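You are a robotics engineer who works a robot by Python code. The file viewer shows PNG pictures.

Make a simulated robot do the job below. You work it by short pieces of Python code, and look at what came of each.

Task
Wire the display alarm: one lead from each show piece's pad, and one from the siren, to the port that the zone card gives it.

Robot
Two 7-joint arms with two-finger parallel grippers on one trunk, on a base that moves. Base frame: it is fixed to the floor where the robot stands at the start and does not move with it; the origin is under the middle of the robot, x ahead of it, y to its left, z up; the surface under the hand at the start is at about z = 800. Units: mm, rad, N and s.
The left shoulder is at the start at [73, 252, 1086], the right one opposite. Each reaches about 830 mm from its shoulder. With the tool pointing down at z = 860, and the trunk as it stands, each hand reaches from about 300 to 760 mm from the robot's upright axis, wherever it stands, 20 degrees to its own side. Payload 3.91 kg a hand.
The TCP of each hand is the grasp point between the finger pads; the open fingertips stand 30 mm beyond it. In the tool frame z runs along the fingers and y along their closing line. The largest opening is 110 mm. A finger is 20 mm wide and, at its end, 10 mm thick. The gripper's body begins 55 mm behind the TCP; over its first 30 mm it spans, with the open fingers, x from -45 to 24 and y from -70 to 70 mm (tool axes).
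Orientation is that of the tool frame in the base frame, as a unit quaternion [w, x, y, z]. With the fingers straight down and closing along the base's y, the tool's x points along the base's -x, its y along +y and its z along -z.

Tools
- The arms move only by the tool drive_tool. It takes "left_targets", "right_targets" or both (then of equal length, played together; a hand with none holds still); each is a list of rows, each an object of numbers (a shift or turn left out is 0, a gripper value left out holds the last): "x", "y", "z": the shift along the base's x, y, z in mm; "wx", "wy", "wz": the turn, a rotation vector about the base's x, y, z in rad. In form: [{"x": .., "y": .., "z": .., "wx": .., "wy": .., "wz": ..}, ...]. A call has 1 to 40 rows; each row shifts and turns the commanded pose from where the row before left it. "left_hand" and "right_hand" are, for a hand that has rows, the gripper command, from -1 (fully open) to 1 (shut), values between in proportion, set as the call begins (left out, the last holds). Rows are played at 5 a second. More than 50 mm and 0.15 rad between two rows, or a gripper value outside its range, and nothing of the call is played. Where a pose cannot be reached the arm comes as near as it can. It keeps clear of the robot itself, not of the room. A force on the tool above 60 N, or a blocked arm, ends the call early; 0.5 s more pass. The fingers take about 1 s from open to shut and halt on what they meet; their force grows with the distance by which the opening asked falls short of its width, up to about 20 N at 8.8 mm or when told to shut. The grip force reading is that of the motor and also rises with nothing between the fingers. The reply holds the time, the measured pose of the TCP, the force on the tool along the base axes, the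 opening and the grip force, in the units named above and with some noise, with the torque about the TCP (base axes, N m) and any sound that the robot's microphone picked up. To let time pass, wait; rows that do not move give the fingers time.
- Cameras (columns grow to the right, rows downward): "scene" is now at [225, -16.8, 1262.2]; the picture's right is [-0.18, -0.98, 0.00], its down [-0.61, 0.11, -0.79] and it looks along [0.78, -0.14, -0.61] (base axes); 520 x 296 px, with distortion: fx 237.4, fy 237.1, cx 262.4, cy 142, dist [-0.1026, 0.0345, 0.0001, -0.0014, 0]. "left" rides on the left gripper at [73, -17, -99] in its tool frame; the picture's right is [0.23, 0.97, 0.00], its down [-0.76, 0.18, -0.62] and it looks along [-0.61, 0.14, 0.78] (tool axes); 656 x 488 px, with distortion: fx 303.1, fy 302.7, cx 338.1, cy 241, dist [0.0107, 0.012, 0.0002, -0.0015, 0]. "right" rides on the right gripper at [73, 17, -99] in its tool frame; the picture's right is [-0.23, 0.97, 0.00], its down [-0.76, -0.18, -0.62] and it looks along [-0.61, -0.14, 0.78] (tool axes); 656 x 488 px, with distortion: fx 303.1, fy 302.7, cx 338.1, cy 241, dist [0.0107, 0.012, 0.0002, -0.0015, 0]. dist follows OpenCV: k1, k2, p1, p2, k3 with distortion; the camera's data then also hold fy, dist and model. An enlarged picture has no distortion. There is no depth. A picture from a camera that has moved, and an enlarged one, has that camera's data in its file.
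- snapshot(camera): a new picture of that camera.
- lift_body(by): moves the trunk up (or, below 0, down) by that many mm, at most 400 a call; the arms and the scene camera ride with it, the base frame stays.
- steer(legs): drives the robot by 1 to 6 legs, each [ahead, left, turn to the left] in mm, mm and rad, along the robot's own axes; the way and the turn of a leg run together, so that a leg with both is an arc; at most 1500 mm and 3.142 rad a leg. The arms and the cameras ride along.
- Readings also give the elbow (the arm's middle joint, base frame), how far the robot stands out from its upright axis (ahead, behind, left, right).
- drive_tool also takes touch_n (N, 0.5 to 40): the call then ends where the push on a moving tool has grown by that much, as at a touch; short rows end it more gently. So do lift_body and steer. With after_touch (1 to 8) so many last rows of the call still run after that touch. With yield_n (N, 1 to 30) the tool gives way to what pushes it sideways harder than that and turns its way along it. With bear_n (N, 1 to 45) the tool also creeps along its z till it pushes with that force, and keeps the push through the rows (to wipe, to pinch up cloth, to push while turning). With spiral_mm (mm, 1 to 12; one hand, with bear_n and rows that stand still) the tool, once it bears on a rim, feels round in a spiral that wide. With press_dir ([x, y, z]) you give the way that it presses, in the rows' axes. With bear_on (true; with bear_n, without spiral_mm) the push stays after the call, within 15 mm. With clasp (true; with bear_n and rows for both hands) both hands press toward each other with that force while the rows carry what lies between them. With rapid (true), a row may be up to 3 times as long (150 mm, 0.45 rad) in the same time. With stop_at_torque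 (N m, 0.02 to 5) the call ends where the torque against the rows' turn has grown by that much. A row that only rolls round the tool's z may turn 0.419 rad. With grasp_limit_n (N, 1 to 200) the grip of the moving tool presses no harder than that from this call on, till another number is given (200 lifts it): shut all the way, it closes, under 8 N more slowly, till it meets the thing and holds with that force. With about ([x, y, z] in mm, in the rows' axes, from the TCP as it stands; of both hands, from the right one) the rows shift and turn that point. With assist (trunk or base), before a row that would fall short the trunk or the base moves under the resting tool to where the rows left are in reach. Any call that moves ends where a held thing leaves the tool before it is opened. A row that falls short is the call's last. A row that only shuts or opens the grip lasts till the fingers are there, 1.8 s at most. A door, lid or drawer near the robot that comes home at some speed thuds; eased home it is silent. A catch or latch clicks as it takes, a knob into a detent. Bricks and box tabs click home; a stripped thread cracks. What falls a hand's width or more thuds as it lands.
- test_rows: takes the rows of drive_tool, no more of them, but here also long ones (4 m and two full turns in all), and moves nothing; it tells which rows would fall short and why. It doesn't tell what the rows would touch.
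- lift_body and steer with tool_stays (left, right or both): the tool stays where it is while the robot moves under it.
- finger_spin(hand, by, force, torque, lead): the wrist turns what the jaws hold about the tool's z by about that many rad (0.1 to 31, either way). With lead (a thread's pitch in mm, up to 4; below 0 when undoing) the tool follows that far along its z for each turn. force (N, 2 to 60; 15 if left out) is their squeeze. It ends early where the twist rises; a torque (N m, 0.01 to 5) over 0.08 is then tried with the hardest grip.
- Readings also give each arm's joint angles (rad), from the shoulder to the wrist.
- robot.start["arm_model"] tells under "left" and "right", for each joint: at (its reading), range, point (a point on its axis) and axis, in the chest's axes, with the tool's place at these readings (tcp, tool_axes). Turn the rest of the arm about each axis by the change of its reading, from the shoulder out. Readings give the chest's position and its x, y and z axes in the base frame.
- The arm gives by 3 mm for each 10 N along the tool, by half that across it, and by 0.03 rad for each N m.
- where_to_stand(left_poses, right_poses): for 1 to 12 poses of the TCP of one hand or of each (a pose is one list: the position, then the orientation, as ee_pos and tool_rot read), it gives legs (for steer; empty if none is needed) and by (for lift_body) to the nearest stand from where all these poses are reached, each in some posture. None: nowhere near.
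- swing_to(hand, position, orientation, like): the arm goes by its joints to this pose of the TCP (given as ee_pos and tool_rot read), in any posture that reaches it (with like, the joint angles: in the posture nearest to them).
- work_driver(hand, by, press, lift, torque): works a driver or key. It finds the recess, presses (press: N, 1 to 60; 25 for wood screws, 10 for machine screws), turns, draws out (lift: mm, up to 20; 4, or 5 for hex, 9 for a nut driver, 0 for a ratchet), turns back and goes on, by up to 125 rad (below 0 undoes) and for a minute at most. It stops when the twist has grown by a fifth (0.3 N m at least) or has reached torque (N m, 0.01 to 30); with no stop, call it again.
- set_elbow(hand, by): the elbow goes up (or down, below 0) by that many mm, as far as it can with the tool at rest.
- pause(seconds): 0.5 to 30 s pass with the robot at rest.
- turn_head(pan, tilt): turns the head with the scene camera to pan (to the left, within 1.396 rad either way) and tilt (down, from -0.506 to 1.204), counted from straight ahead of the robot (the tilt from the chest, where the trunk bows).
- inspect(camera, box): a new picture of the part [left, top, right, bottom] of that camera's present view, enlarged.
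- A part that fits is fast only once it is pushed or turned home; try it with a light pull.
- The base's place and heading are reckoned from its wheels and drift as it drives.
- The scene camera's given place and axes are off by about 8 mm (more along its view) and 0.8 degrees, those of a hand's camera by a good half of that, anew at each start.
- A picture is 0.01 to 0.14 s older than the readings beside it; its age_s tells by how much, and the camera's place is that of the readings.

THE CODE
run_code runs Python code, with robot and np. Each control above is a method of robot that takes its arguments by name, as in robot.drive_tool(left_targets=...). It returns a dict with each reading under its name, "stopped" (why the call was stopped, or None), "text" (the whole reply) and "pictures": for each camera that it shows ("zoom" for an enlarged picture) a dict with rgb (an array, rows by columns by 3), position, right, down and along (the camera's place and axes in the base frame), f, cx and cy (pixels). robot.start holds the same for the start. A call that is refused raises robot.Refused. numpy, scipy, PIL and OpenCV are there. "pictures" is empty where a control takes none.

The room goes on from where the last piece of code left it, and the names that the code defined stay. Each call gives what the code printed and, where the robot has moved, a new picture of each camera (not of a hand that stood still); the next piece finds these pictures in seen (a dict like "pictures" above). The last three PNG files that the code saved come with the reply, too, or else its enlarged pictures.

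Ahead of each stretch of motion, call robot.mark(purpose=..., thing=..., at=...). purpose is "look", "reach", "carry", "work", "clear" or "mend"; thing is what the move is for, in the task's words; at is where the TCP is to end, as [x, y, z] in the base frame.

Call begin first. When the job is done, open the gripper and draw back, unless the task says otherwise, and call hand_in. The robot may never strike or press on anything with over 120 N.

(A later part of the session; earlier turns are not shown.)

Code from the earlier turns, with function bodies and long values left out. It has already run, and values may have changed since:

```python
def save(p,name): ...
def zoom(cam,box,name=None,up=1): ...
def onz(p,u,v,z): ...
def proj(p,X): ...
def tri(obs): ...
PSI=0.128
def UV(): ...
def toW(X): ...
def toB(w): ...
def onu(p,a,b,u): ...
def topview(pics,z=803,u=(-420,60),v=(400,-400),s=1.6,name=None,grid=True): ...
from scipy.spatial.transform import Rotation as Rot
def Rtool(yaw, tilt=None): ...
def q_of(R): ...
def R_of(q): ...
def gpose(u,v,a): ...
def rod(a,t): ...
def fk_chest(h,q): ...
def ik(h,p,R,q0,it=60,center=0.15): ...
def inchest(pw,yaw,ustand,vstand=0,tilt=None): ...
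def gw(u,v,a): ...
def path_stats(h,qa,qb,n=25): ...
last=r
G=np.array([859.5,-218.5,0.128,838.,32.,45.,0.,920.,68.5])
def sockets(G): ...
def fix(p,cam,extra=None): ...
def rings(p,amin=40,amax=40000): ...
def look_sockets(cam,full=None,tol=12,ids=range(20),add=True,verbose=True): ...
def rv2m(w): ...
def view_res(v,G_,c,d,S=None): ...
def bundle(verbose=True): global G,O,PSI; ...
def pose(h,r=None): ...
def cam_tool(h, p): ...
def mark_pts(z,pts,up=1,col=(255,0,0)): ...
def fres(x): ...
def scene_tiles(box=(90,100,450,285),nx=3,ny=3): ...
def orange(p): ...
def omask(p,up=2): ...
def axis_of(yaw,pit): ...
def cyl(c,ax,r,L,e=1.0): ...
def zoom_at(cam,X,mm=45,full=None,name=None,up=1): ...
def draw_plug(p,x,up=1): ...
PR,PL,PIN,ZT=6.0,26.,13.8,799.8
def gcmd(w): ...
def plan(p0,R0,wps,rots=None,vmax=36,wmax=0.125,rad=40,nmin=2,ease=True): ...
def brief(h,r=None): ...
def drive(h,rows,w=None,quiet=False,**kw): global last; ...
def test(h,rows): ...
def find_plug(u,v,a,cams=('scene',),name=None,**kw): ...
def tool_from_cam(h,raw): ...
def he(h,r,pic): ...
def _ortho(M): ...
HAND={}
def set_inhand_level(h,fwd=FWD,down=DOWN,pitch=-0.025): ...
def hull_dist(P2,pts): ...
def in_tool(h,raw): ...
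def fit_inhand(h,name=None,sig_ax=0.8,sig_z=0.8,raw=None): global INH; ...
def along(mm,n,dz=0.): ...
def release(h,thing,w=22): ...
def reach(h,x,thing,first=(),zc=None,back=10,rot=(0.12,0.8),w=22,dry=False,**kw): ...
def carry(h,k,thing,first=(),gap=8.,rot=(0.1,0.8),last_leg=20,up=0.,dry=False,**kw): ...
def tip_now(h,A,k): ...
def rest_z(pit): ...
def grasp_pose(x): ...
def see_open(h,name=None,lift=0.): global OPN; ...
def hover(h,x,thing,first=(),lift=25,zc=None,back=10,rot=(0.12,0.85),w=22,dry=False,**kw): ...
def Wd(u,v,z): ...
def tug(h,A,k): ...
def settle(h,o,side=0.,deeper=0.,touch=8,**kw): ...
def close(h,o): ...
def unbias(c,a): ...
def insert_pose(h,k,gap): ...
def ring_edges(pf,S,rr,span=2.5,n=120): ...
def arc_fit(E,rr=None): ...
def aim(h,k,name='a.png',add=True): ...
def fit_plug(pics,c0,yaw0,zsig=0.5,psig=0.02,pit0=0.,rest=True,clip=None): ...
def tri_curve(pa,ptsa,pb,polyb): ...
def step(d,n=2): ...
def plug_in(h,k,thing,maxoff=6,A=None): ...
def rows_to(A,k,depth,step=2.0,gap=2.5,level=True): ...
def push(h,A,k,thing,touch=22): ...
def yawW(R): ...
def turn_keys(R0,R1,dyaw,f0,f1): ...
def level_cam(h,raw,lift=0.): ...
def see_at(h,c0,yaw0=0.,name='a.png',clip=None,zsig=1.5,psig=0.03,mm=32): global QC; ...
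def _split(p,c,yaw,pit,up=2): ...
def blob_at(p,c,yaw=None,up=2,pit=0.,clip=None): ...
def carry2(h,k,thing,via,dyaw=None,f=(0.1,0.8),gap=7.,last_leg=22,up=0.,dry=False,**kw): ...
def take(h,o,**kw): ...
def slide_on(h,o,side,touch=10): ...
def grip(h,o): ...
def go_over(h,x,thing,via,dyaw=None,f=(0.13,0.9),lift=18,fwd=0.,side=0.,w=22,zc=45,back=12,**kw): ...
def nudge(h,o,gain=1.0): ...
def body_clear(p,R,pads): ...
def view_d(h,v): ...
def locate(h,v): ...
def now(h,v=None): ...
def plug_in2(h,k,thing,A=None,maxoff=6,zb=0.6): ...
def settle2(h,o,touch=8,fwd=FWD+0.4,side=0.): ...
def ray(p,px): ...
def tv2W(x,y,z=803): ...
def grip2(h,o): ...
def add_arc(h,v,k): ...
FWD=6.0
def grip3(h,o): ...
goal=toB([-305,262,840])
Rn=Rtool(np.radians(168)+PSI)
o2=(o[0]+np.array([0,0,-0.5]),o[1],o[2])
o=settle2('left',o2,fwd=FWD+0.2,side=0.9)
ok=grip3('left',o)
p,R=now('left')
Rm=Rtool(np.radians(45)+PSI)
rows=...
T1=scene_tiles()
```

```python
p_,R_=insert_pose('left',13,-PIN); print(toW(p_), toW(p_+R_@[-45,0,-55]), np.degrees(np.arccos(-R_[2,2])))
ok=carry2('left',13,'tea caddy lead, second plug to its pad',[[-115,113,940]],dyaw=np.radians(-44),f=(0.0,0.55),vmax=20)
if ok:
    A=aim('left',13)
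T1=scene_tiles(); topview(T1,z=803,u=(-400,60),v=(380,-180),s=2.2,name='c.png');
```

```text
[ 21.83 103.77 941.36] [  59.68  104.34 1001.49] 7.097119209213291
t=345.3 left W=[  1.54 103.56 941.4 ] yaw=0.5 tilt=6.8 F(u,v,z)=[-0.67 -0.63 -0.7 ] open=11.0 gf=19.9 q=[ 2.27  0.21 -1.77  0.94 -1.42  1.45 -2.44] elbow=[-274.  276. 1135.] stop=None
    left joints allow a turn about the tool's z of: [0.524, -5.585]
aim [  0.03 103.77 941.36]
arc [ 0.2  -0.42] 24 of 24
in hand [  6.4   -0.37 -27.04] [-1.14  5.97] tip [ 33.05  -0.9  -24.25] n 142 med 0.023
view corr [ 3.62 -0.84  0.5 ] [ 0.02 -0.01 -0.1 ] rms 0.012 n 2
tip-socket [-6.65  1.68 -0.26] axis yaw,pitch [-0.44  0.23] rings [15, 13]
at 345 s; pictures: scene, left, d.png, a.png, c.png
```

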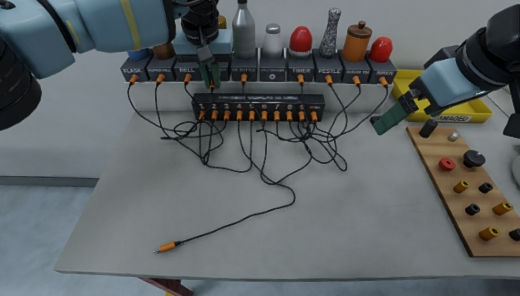

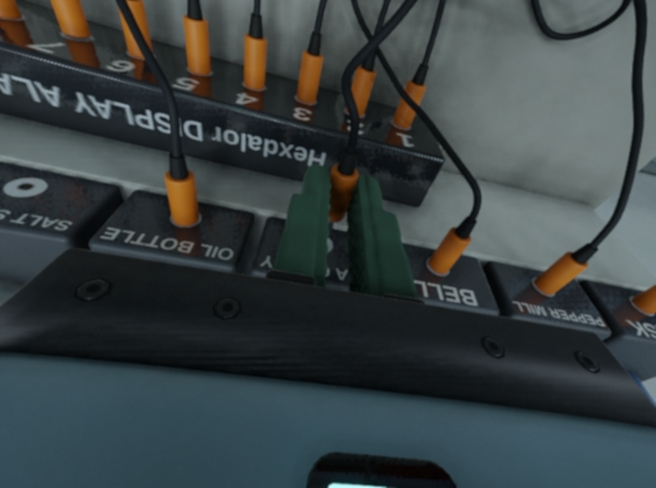

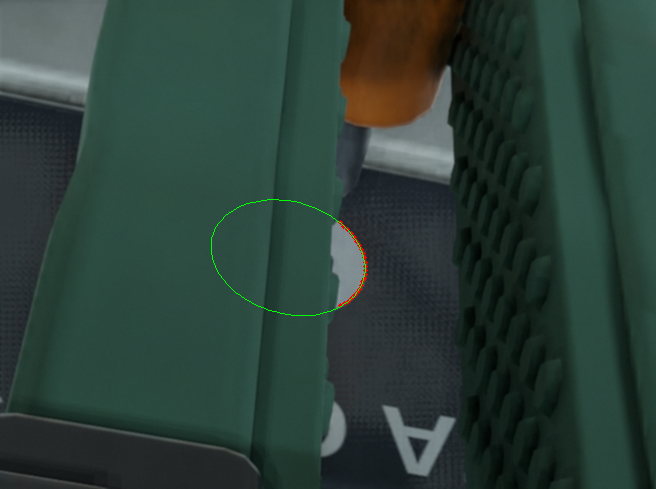

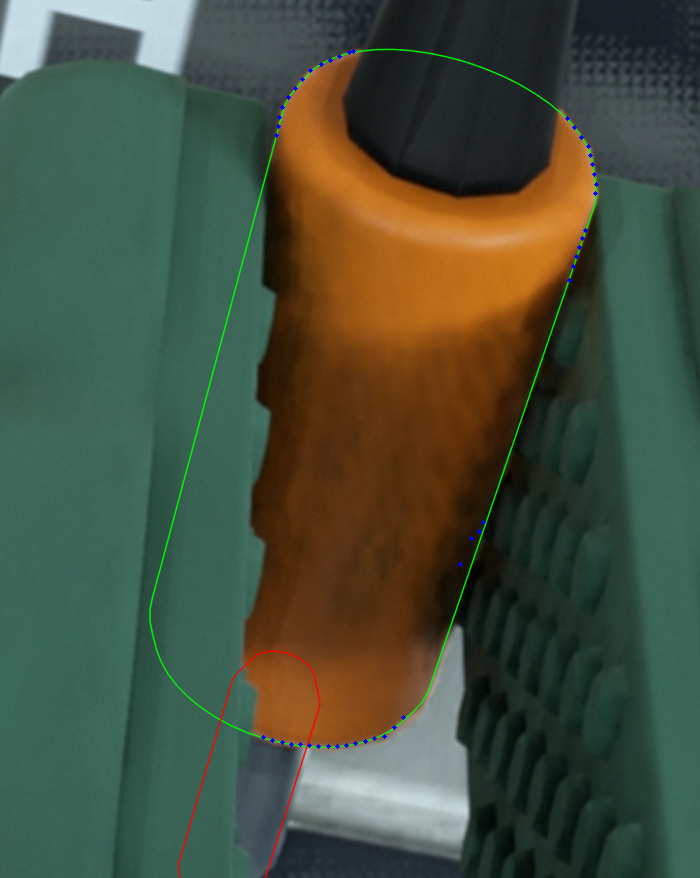

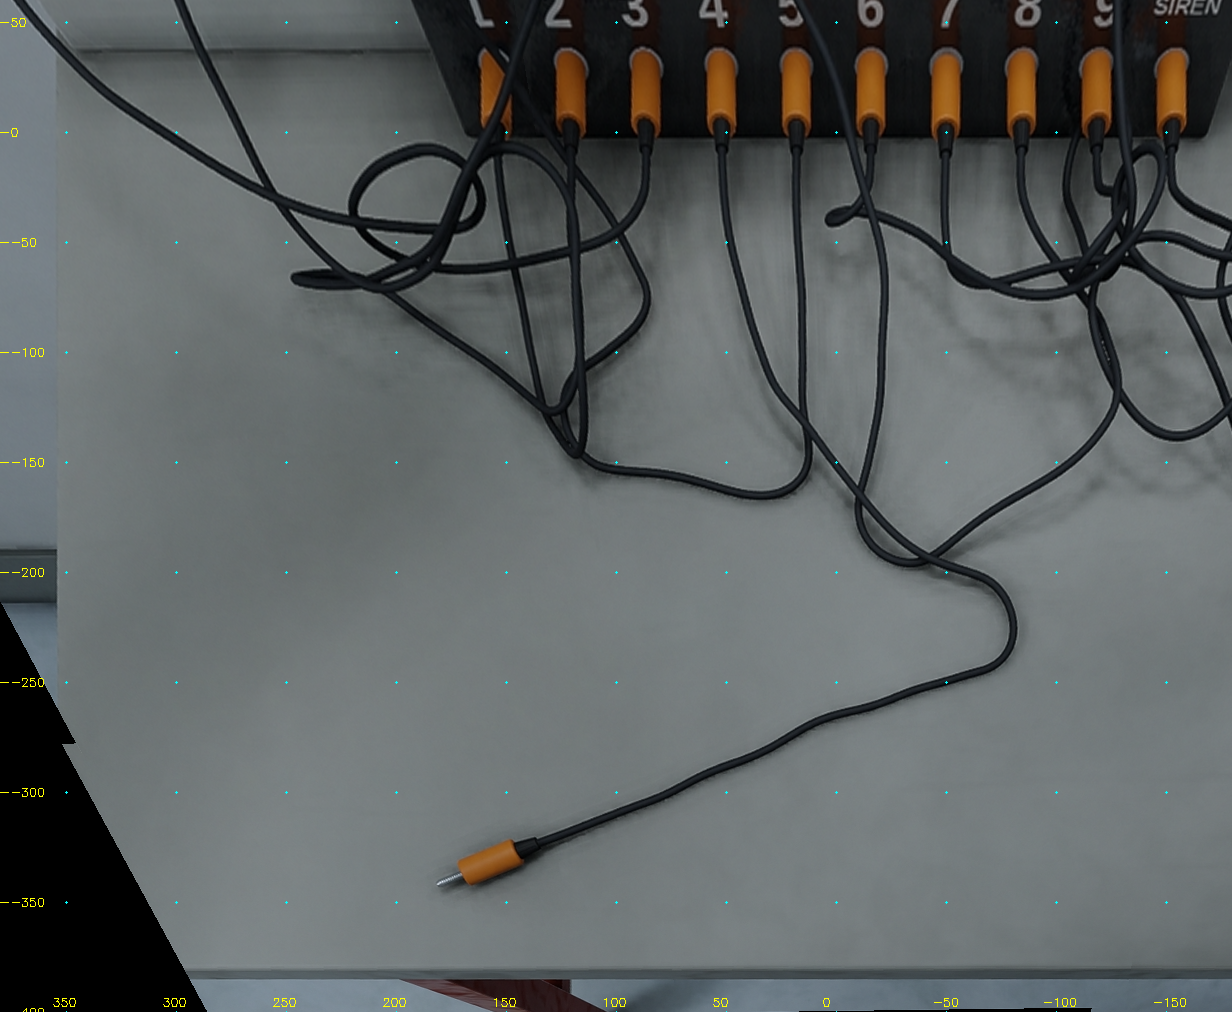

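```python
zoom('right',[0,0,656,488],'a.png',1.6)
zoom('scene',[110,0,300,108],'b.png',2.4)
p,R=now('left'); print(toW(p), [toW(p+R@np.array(q)).round() for q in ([-45,0,-55],[-45,0,-110],[-24,-70,-55],[-55,0,-200])])
```

```text
[  1.26 105.9  940.85] [array([  39.,  106., 1001.]), array([  33.,  106., 1055.]), array([ 19.,  36., 998.]), array([  32.,  107., 1146.])]
at 345 s; pictures: a.png, b.png
```

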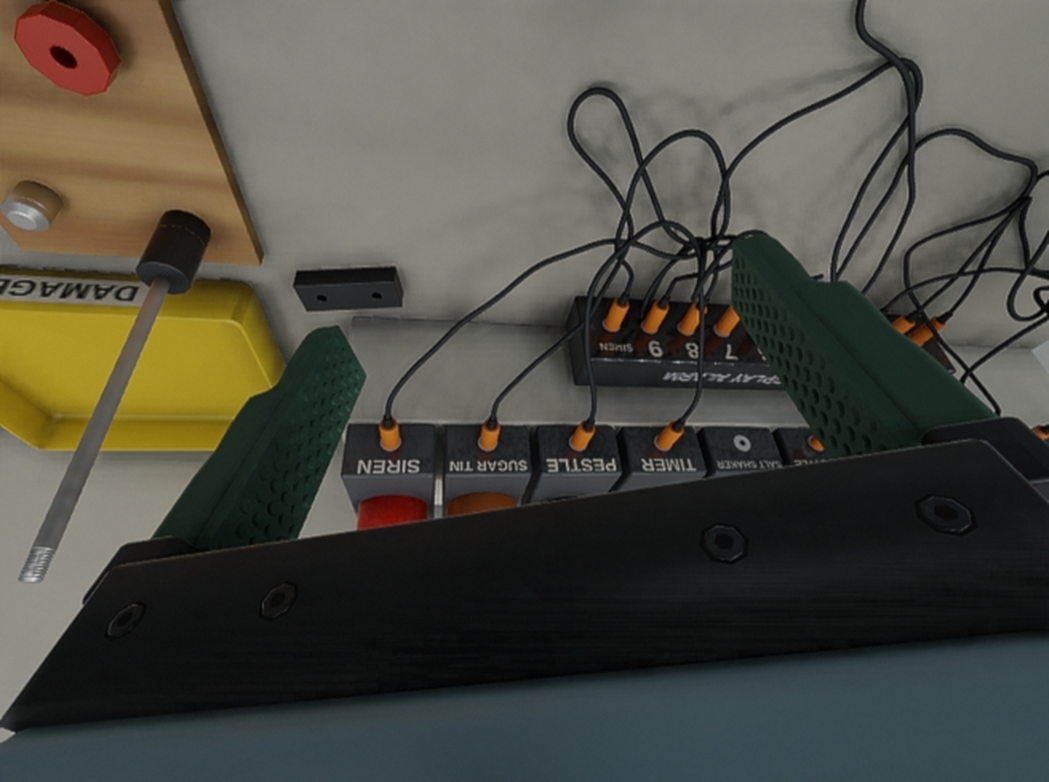

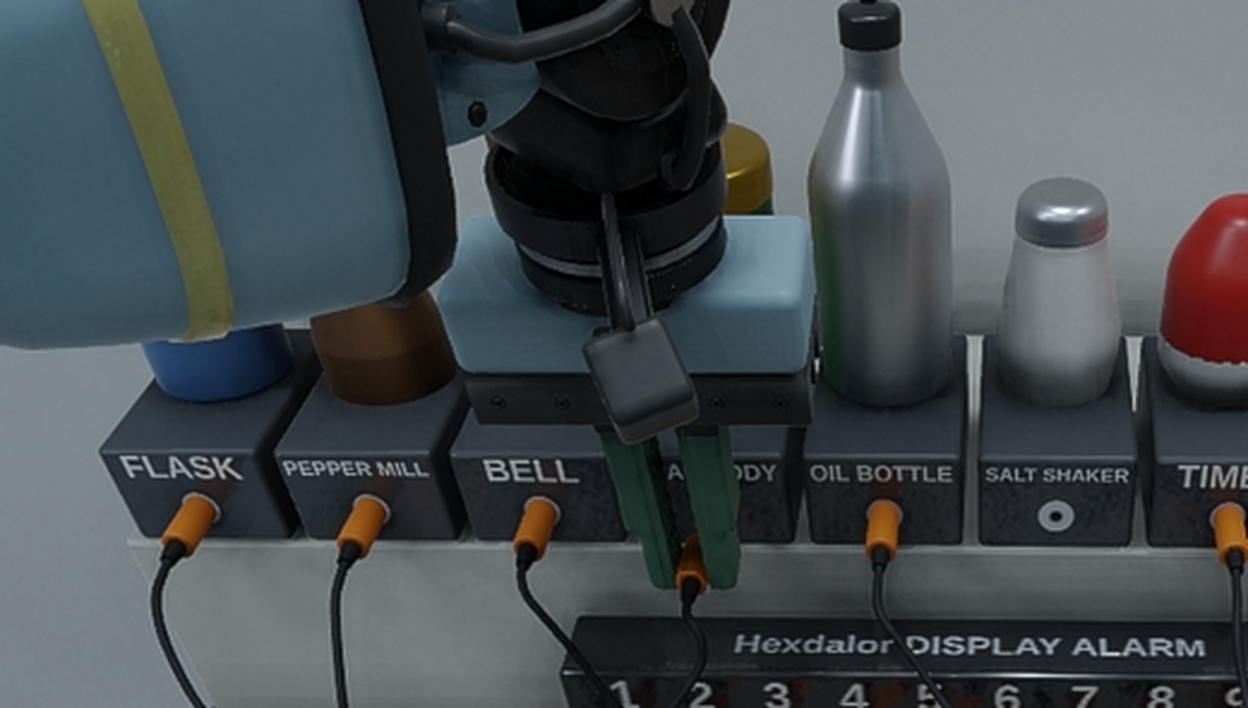

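```python
A,ok=plug_in2('left',13,'tea caddy lead plug into its pad',A=A,zb=0.6); print(ok)
zoom_at('left',sockets(G)[13],35,name='b.png',up=1.5);
T1=scene_tiles(); topview(T1,z=803,u=(-400,60),v=(380,-180),s=2.2,name='c.png');
```

```text
arc [ 0.15 -0.2 ] 31 of 33
in hand [  6.25  -0.33 -26.88] [-0.79  5.47] tip [ 32.93  -0.69 -24.32] n 134 med 0.02
view corr [ 4.   -1.72  0.63] [ 0.   -0.01 -0.05] rms 0.006 n 2
tip-socket [-3.13  0.35  1.24] axis yaw,pitch [ 0.37 -0.23] rings [15, 13]
t=347.8 left W=[ 16.27 102.15 942.  ] yaw=0.8 tilt=6.7 F(u,v,z)=[-2.43  0.77  2.7 ] open=10.9 gf=19.9 q=[ 2.26  0.15 -1.76  0.8  -1.42  1.46 -2.51] elbow=[-274.  258. 1130.] stop=None
    left joints allow a turn about the tool's z of: [0.349, -5.585]
tip-socket [ 6.7  -0.49  1.39] rings 1
t=349.2 left W=[ 23.09 101.01 943.1 ] yaw=0.4 tilt=5.9 F(u,v,z)=[-14.85  -0.59   0.  ] open=10.9 gf=19.5 q=[ 2.24  0.09 -1.75  0.67 -1.41  1.49 -2.58] elbow=[-274.  236. 1124.] stop=None
    left joints allow a turn about the tool's z of: [0.349, -5.585] | heard: snap
tip-socket [12.76  0.56  0.94] rings 0
pull 1.9 N []
tip-socket [13.23  0.44  1.65] rings 0
True
at 350 s; pictures: scene, left, a.png, b.png, c.png
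```

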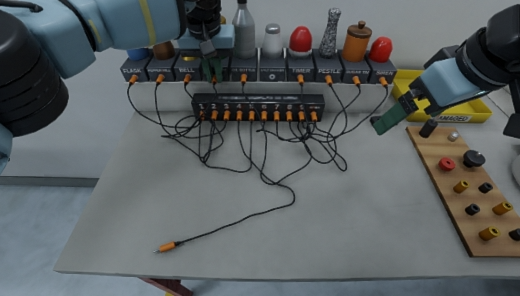

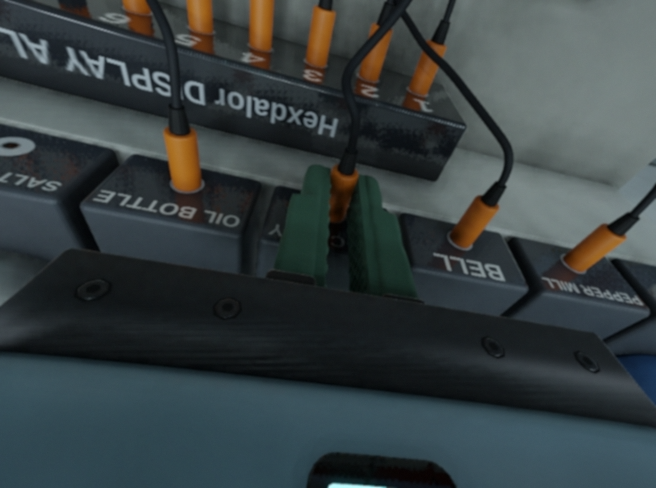

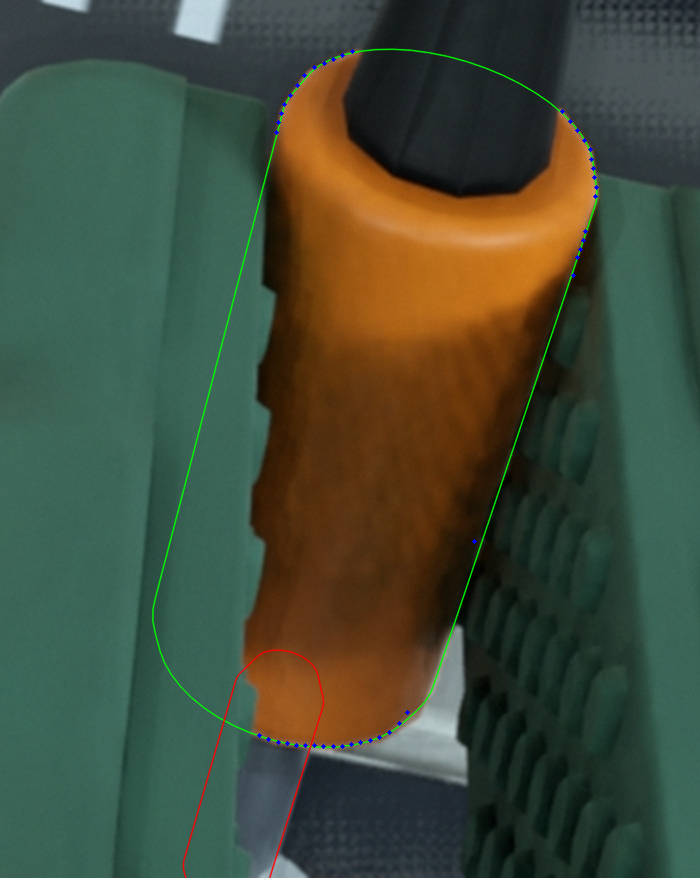

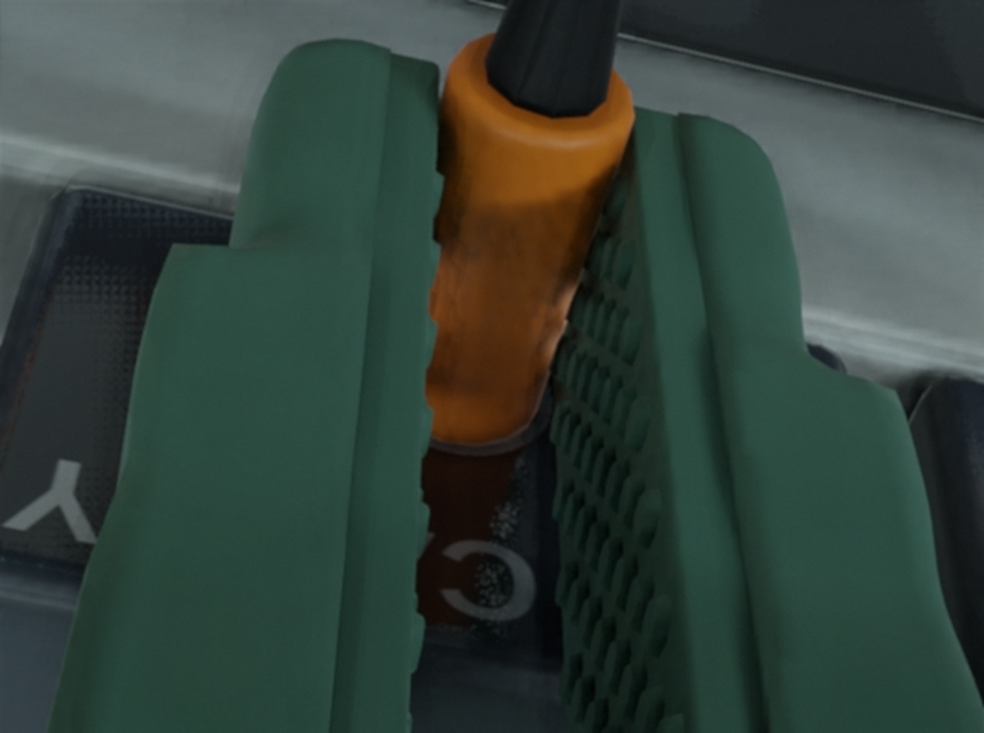

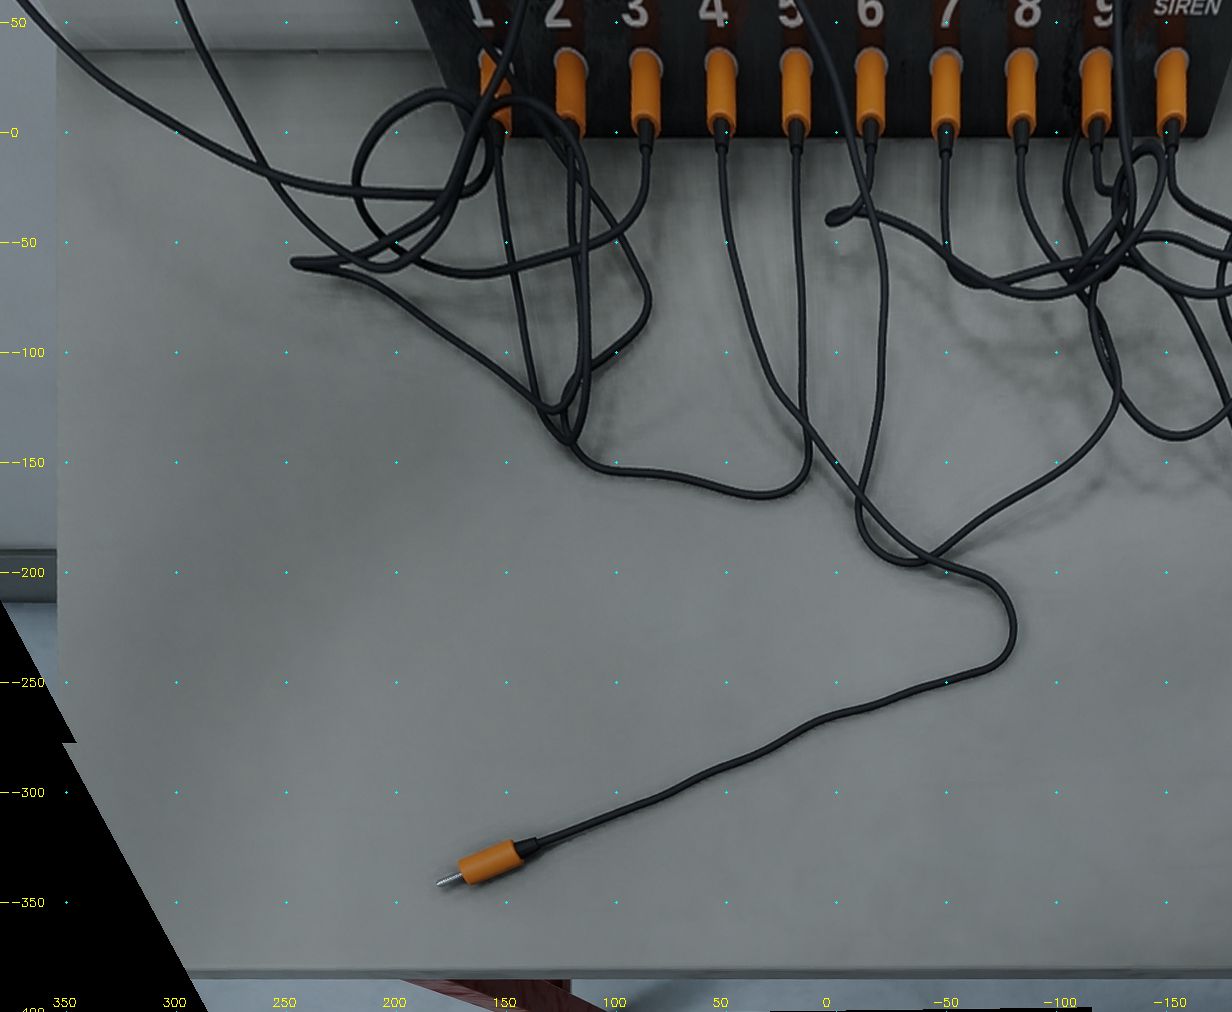

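```python
x=find_plug(-332,156,111,name='a.png')
p,R=pose('left')
for tl,fw in ((19,9.5),(16,8.5),(13,7)):
    Rg=Rtool(PSI,np.radians(tl)); pg=sockets(G)[15]+Wd(-(fw+13)+8,0,25.8)
    w=Rot.from_matrix(Rg@R.T).as_rotvec(); d=pg-p
    print(tl,robot.test_rows(left_targets=[dict(x=float(d[0]),y=float(d[1]),z=float(d[2]),wx=float(w[0]),wy=float(w[1]),wz=float(w[2]))])['text'])
print({k:last[k] for k in last if 'chest' in k or 'trunk' in k})
print(toW(pose('right')[0]), toW(last['right_elbow']))
```

```text
plug [-332.45  156.32  804.9 ] [112.42   0.02] [0.14]
19 every row is in reach
16 every row is in reach
13 left hand would fall short: row 1 (row 1: the arm would meet the robot's body; short by 16.0 mm and 0.017 rad; no clear posture reaches the last pose from here; it does with the base 100.0 mm ahead and 0.0 to the left; it does with the tool turned by [0.052, -0.524, 0.0] rad about the base axes; with assist the robot looks for a place from which the rows are in reach)
{'trunk travel left (down, up)': [-349.0, 165.0], 'chest position': [251.4, -302.9, 1096.3], 'chest axes': [[0.8518, 0.1101, -0.5121], [-0.128, 0.9918, 0.0003], [0.5079, 0.0653, 0.8589]]}
[-189.04 -254.74 1012.3 ] [-400.85 -543.13 1143.  ]
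at 350 s; pictures: scene, a.png
```

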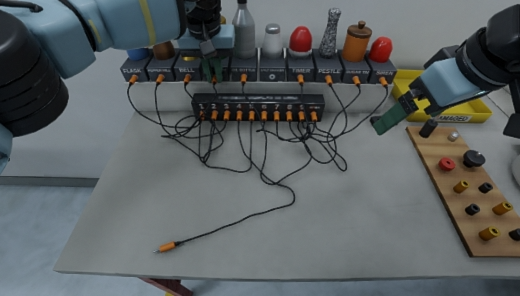

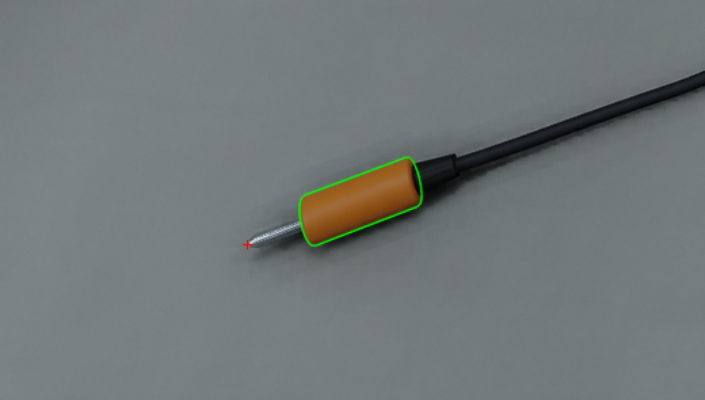

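```python
TILT=np.radians(20); FWD=9.5; DOWN=25.5
p,R=pose('left')
for tl,ex in ((18,8),(18,16),(18,25)):
    Rg=Rtool(PSI,np.radians(tl)); pg=sockets(G)[15]+Wd(-22.5+ex,0,26)
    w=Rot.from_matrix(Rg@R.T).as_rotvec(); d=pg-p
    print(tl,ex,robot.test_rows(left_targets=[dict(x=float(d[0]),y=float(d[1]),z=float(d[2]),wx=float(w[0]),wy=float(w[1]),wz=float(w[2]))])['text'][:140])
x[4]=0.
release('left','tea caddy lead plug',w=20)
o=go_over('left',x,'salt shaker lead, second plug',[('d',Wd(-32,0,22)),[-170,118,955],[-300,140,915]],w=22,f=(0.15,0.9),zc=38,back=8)
```

```text
18 8 every row is in reach
18 16 every row is in reach
18 25 left hand would fall short: row 1 (row 1: the arm would meet the robot's body; short by 12.0 mm and 0.017 rad; no clear posture reaches the 
t=355.7 left W=[-327.61  145.9   849.3 ] yaw=112.7 tilt=20.0 F(u,v,z)=[-0.48  0.25  0.1 ] open=22.1 gf=0.0 q=[ 2.45  0.46 -2.12  2.22 -1.39  1.39  0.43] elbow=[-309.  358. 1172.] stop=None
    left joints allow a turn about the tool's z of: [3.316, -2.793]
aim [-328.82  147.54  848.3 ]
plug from the hand [ 12.2    0.55 -43.77] [-0.07  0.31] [0.2]
at 356 s; pictures: scene, left, a.png
```

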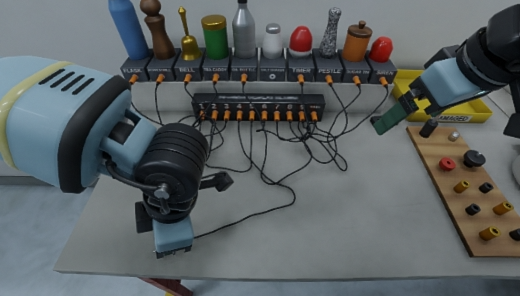

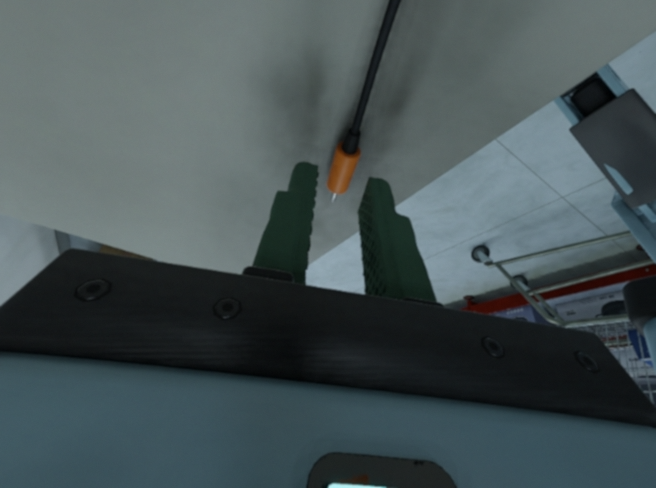

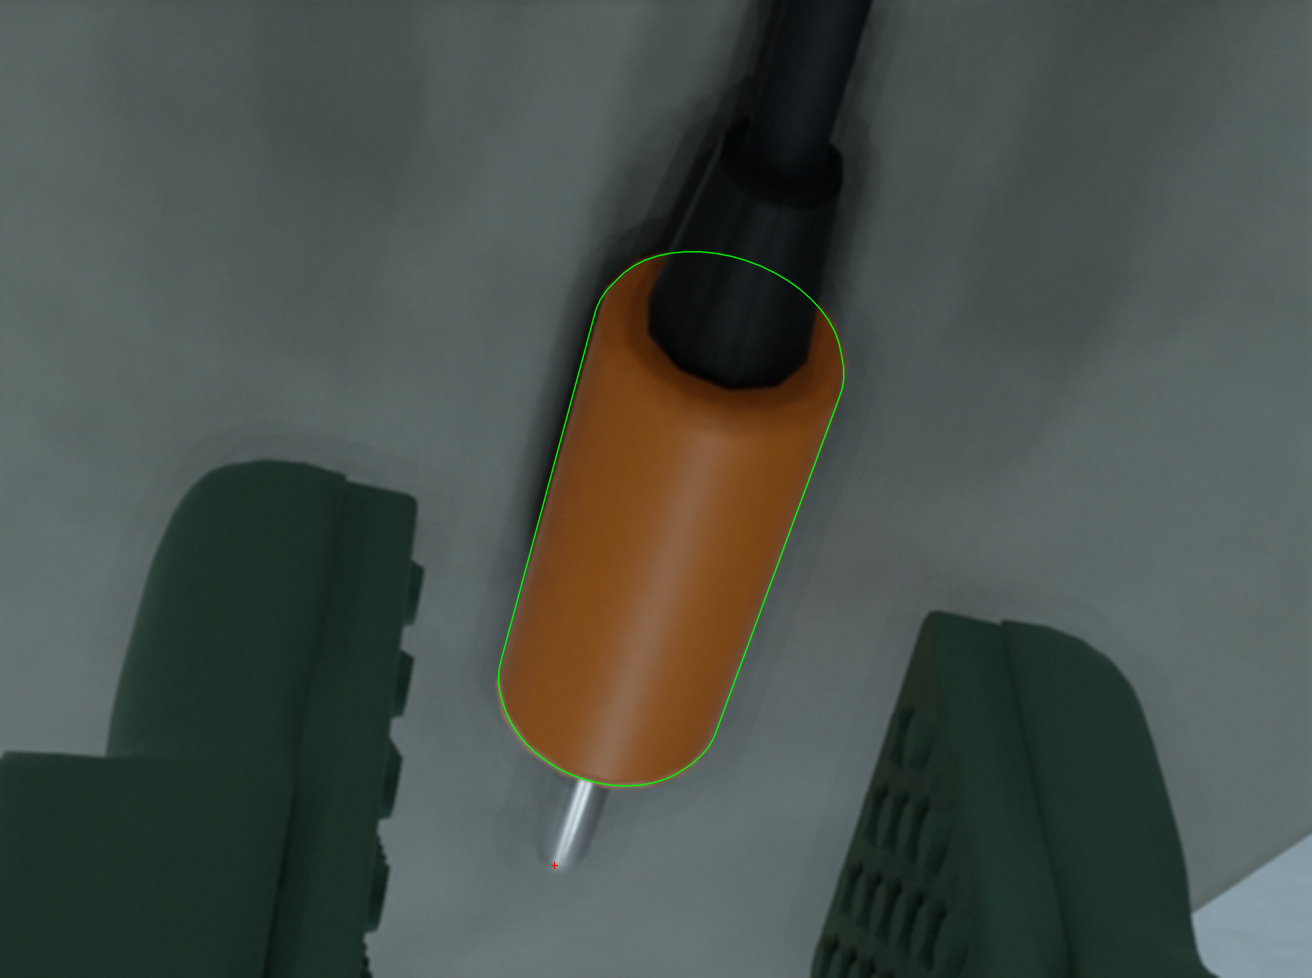

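```python
o=settle2('left',(o[0]+np.array([0,0,-0.3]),o[1],o[2]),fwd=FWD+0.6); ok=grip2('left',o); print(ok)
if ok:
    p_,R_=insert_pose('left',15,-PIN); print(toW(p_), np.degrees(np.arccos(-R_[2,2])))
    carry2('left',15,'',[('d',Wd(0,-4,45)),[-255,55,915],[-120,-25,942]],dyaw=np.radians(-112),f=(0.08,0.65),vmax=30,dry=True)
```

```text
plug [-332.87  156.95  805.24] goal [-329.03  147.61  830.74]
t=356.9 left W=[-328.    146.04  832.1 ] yaw=112.2 tilt=20.0 F(u,v,z)=[0.57 0.64 3.9 ] open=22.1 gf=0.0 q=[ 2.41  0.45 -2.14  2.21 -1.44  1.37  0.44] elbow=[-309.  353. 1159.] stop=None
    left joints allow a turn about the tool's z of: [3.316, -2.618]
plug from the hand [ 10.85   0.47 -26.29] [ 0.57 -0.53] [0.25]
t=357.5 left W=[-328.03  145.74  832.1 ] yaw=112.1 tilt=20.0 F(u,v,z)=[-0.31 -0.07  3.5 ] open=10.9 gf=19.8 q=[ 2.41  0.45 -2.14  2.21 -1.44  1.37  0.44] elbow=[-309.  353. 1159.] stop=None
    left joints allow a turn about the tool's z of: [3.316, -2.618]
in hand [ 11.48  -0.2  -26.84] [-0.25  2.52] tip [ 38.25  -0.31 -25.66] n 127 med 0.039
True
[ 15.41 -34.35 940.83] 19.07635845786445
26 every row is in reach
at 358 s; pictures: scene, left, a.png, b.png
```

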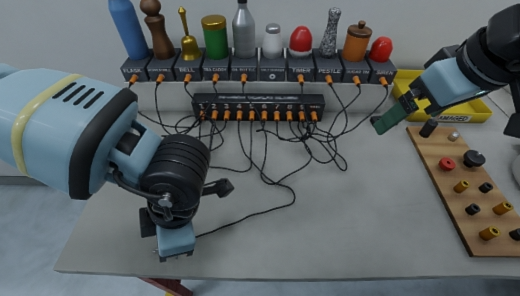

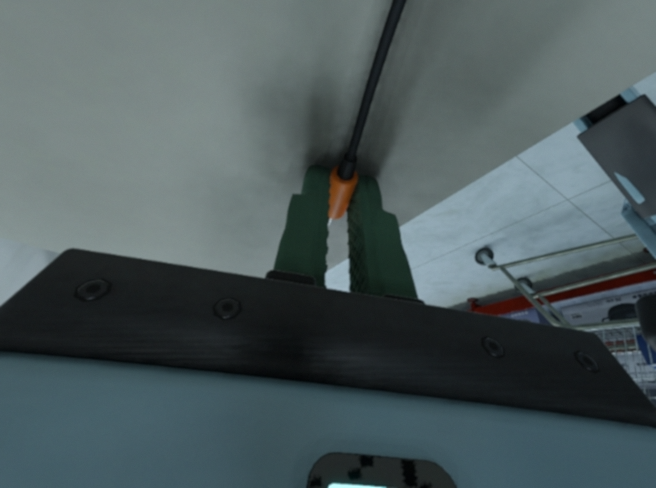

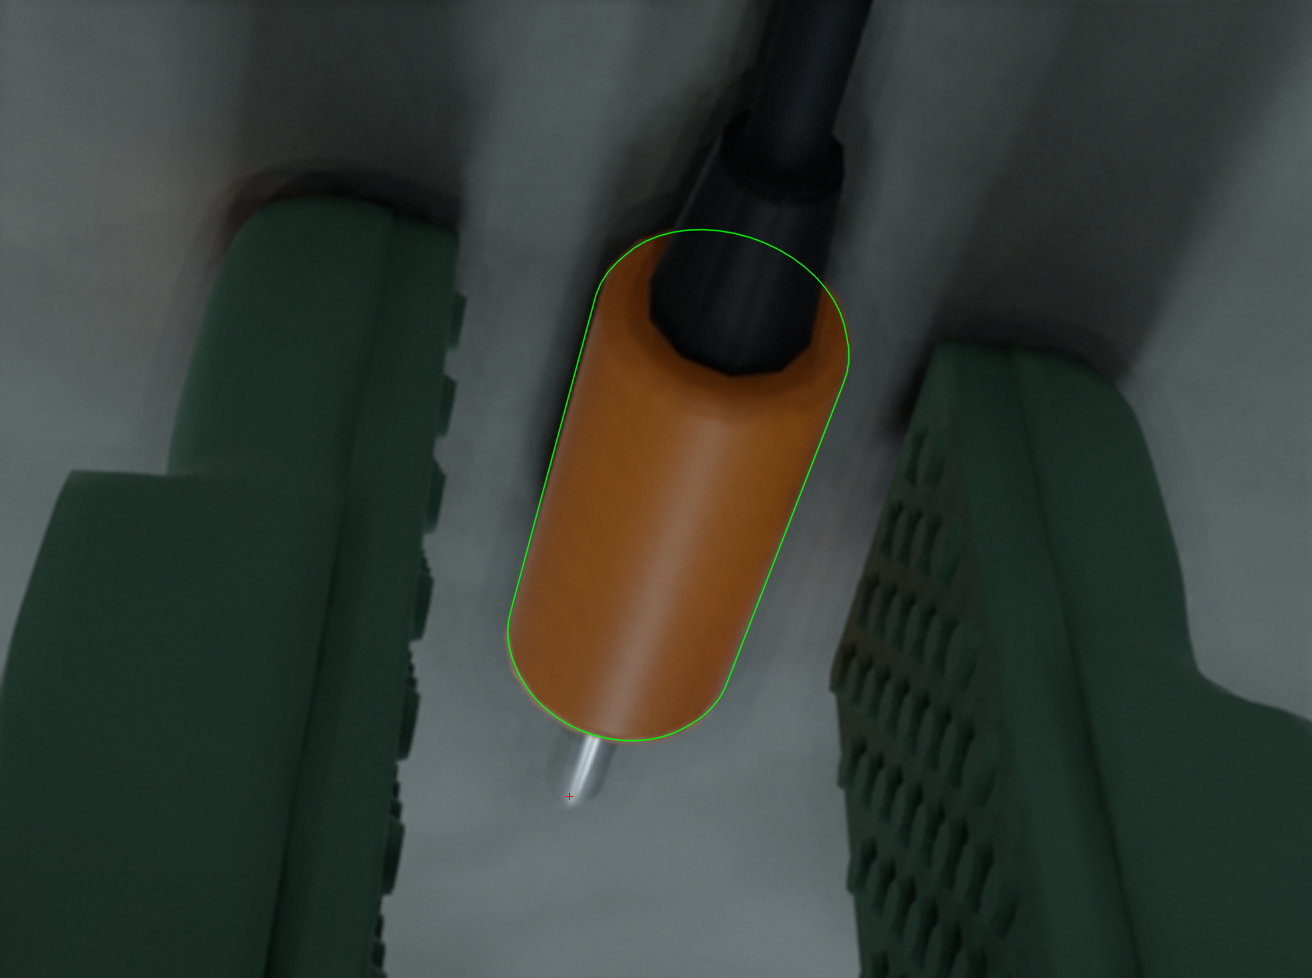

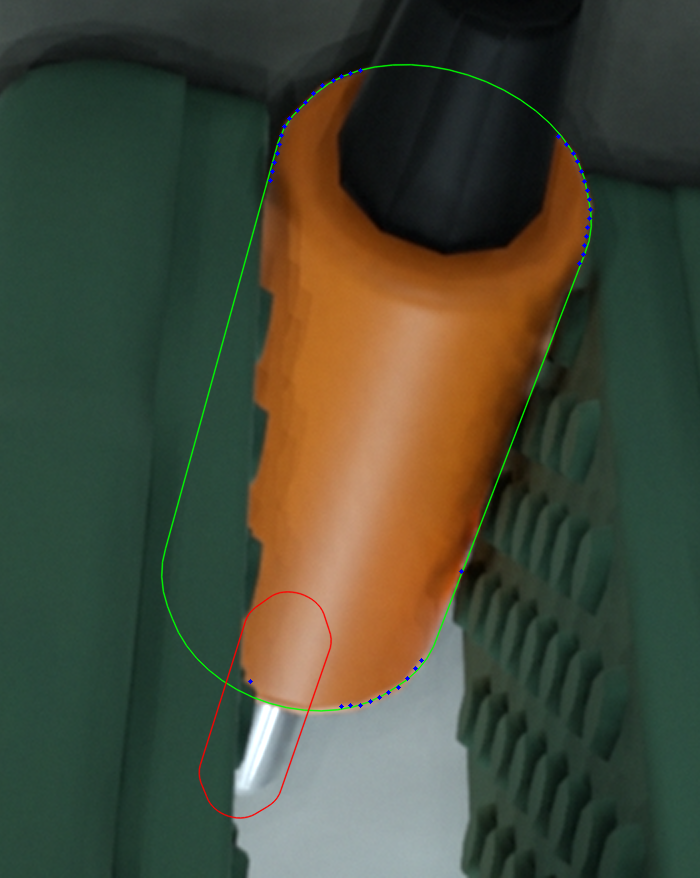

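```python
ok=carry2('left',15,'salt shaker lead, second plug to its pad',[('d',Wd(2,-6,45)),[-255,55,915],[-120,-25,942]],dyaw=np.radians(-112),f=(0.08,0.65),vmax=28)
if ok:
    A=aim('left',15)
T1=scene_tiles(); topview(T1,z=803,u=(-400,60),v=(280,-280),s=2.2,name='c.png');
```

```text
t=363.2 left W=[ -5.74 -32.95 940.  ] yaw=0.3 tilt=19.2 F(u,v,z)=[ 0.24  0.38 -0.8 ] open=10.9 gf=20.3 q=[ 2.29 -0.03 -1.82  0.95 -1.55  1.28 -2.16] elbow=[-277.  195. 1142.] stop=None
    left joints allow a turn about the tool's z of: [0.698, -5.236]
aim [ -6.39 -34.35 940.83]
arc [0.13 0.76] 22 of 23
in hand [ 11.62  -0.14 -26.99] [-0.39  2.93] tip [ 38.38  -0.32 -25.62] n 134 med 0.04
NO RINGS
tip-socket [-8.24  3.35  0.42] axis yaw,pitch [-0.01  0.72] rings []
at 363 s; pictures: scene, left, d.png, a.png, c.png
```

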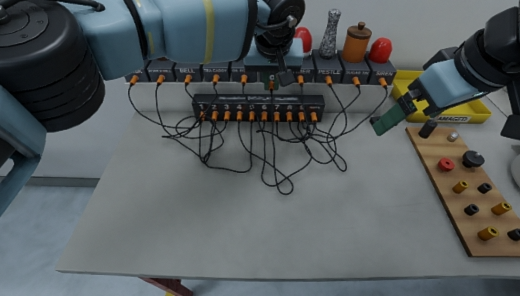

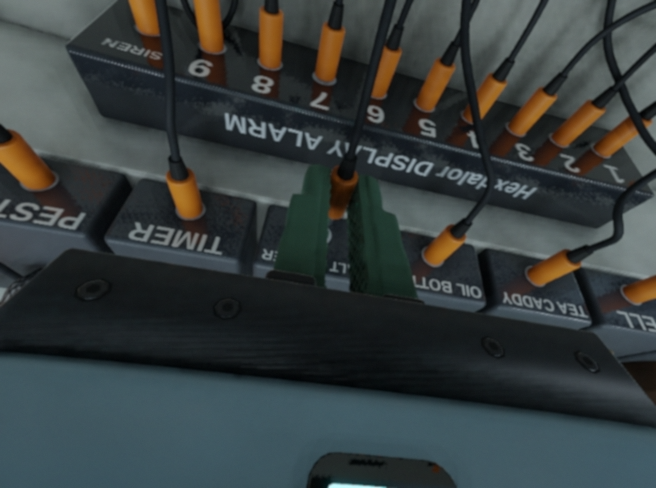

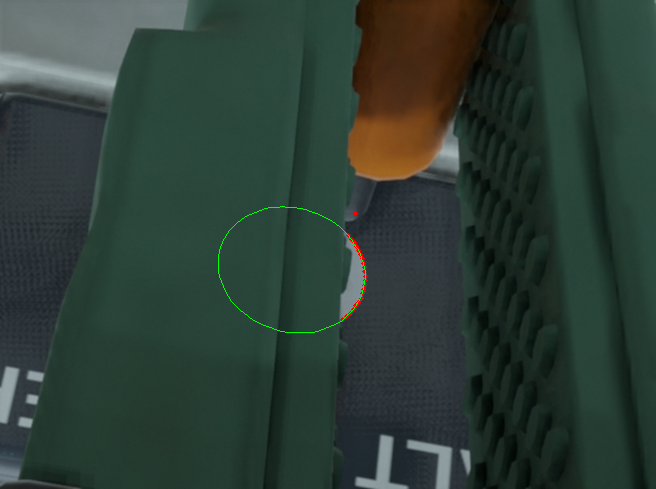

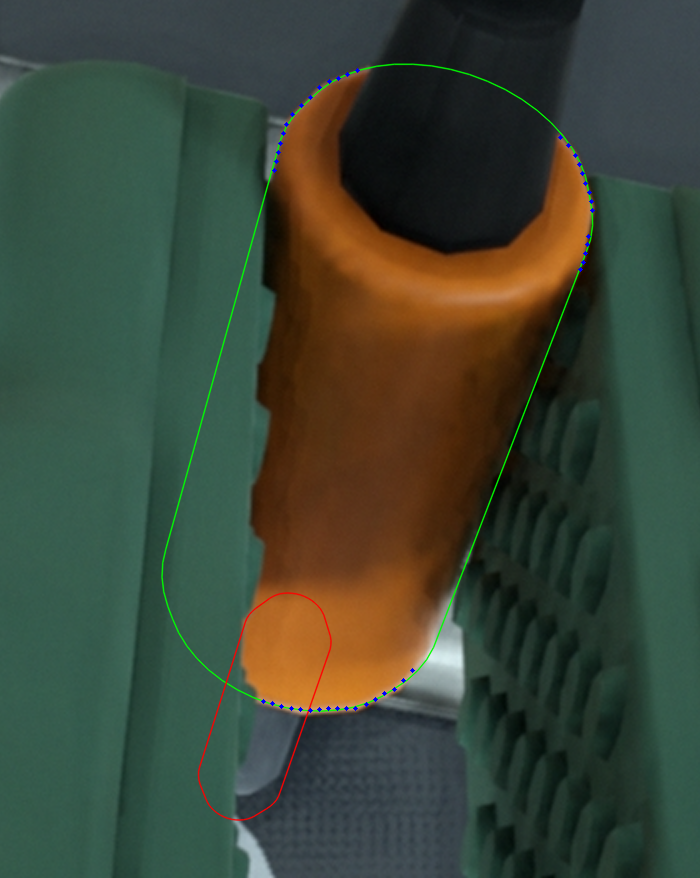

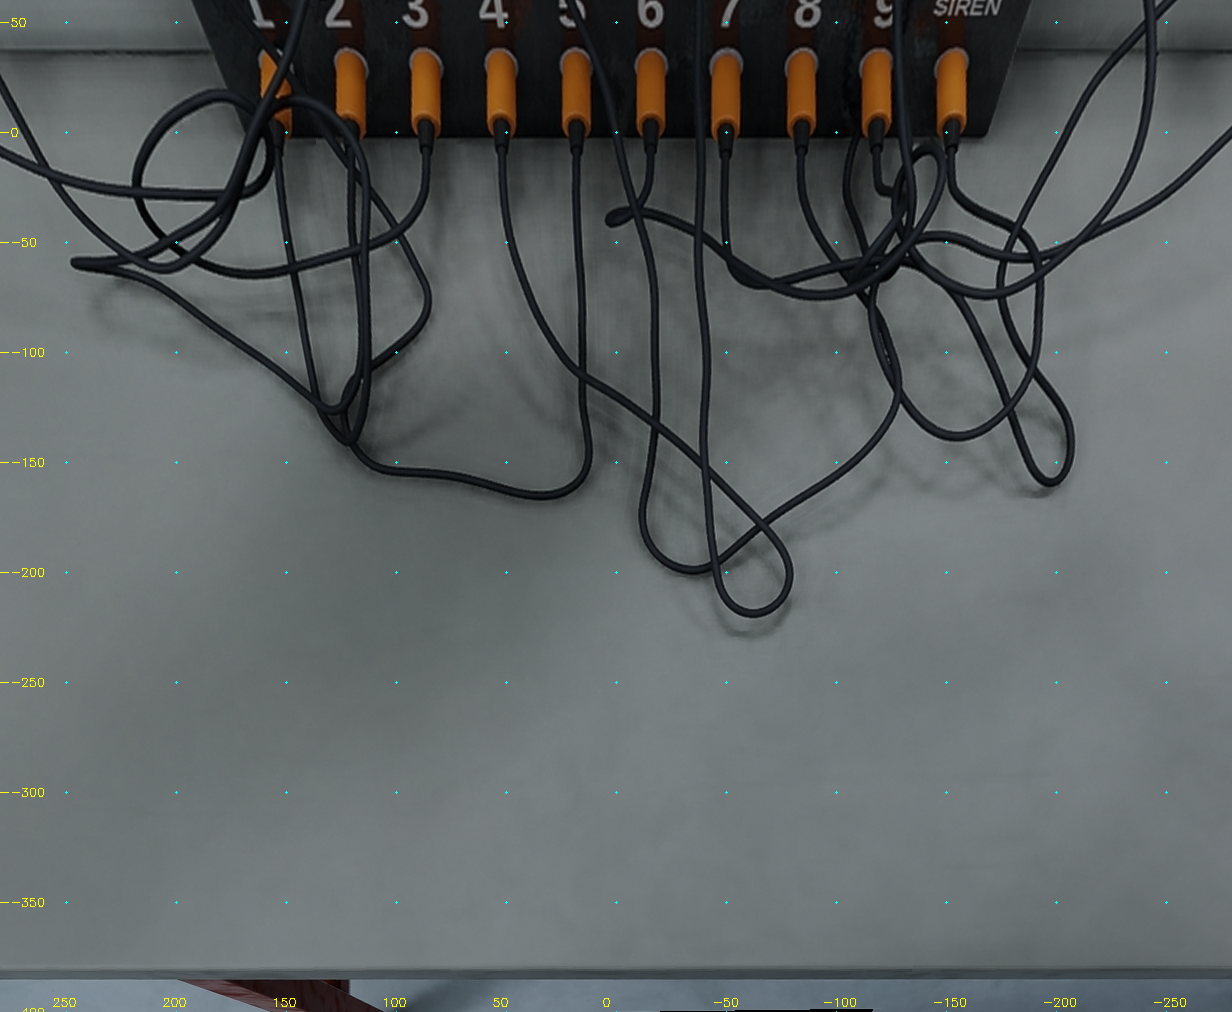

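```python
A['tip']=A['tip']-Wd(0.3,0.13,0.5); A['n']=1
A,ok=plug_in2('left',15,'salt shaker lead plug into its pad',A=A,zb=0.6); print(ok)
zoom_at('left',sockets(G)[15],35,name='b.png',up=1.5);
```

```text
arc [ 1.44 -1.03] 31 of 31
in hand [ 11.77  -0.12 -27.11] [-0.49  3.13] tip [ 38.53  -0.35 -25.65] n 138 med 0.033
view corr [ 2.14 -0.88 -0.03] [0.01 0.02 0.  ] rms 0.002 n 1
tip-socket [-2.74  0.54 -0.28] axis yaw,pitch [-0.12  0.33] rings [15]
t=365.8 left W=[  8.51 -37.83 943.4 ] yaw=0.7 tilt=18.0 F(u,v,z)=[-2.52  3.6   1.9 ] open=10.9 gf=20.4 q=[ 2.26 -0.11 -1.8   0.76 -1.52  1.31 -2.27] elbow=[-280.  168. 1132.] stop=None
    left joints allow a turn about the tool's z of: [0.698, -5.236]
tip-socket [6.63 0.33 1.21] rings 0
t=367.2 left W=[ 17.41 -35.59 942.5 ] yaw=0.6 tilt=17.3 F(u,v,z)=[-12.53   4.99   1.4 ] open=10.9 gf=20.0 q=[ 2.24 -0.16 -1.79  0.63 -1.51  1.32 -2.35] elbow=[-281.  150. 1122.] stop=None
    left joints allow a turn about the tool's z of: [0.524, -5.236] | heard: snap
tip-socket [13.64 -0.93  0.08] rings 0
pull 2.2 N []
tip-socket [14.34 -0.17  1.42] rings 0
True
at 368 s; pictures: scene, left, d.png, a.png, b.png
```

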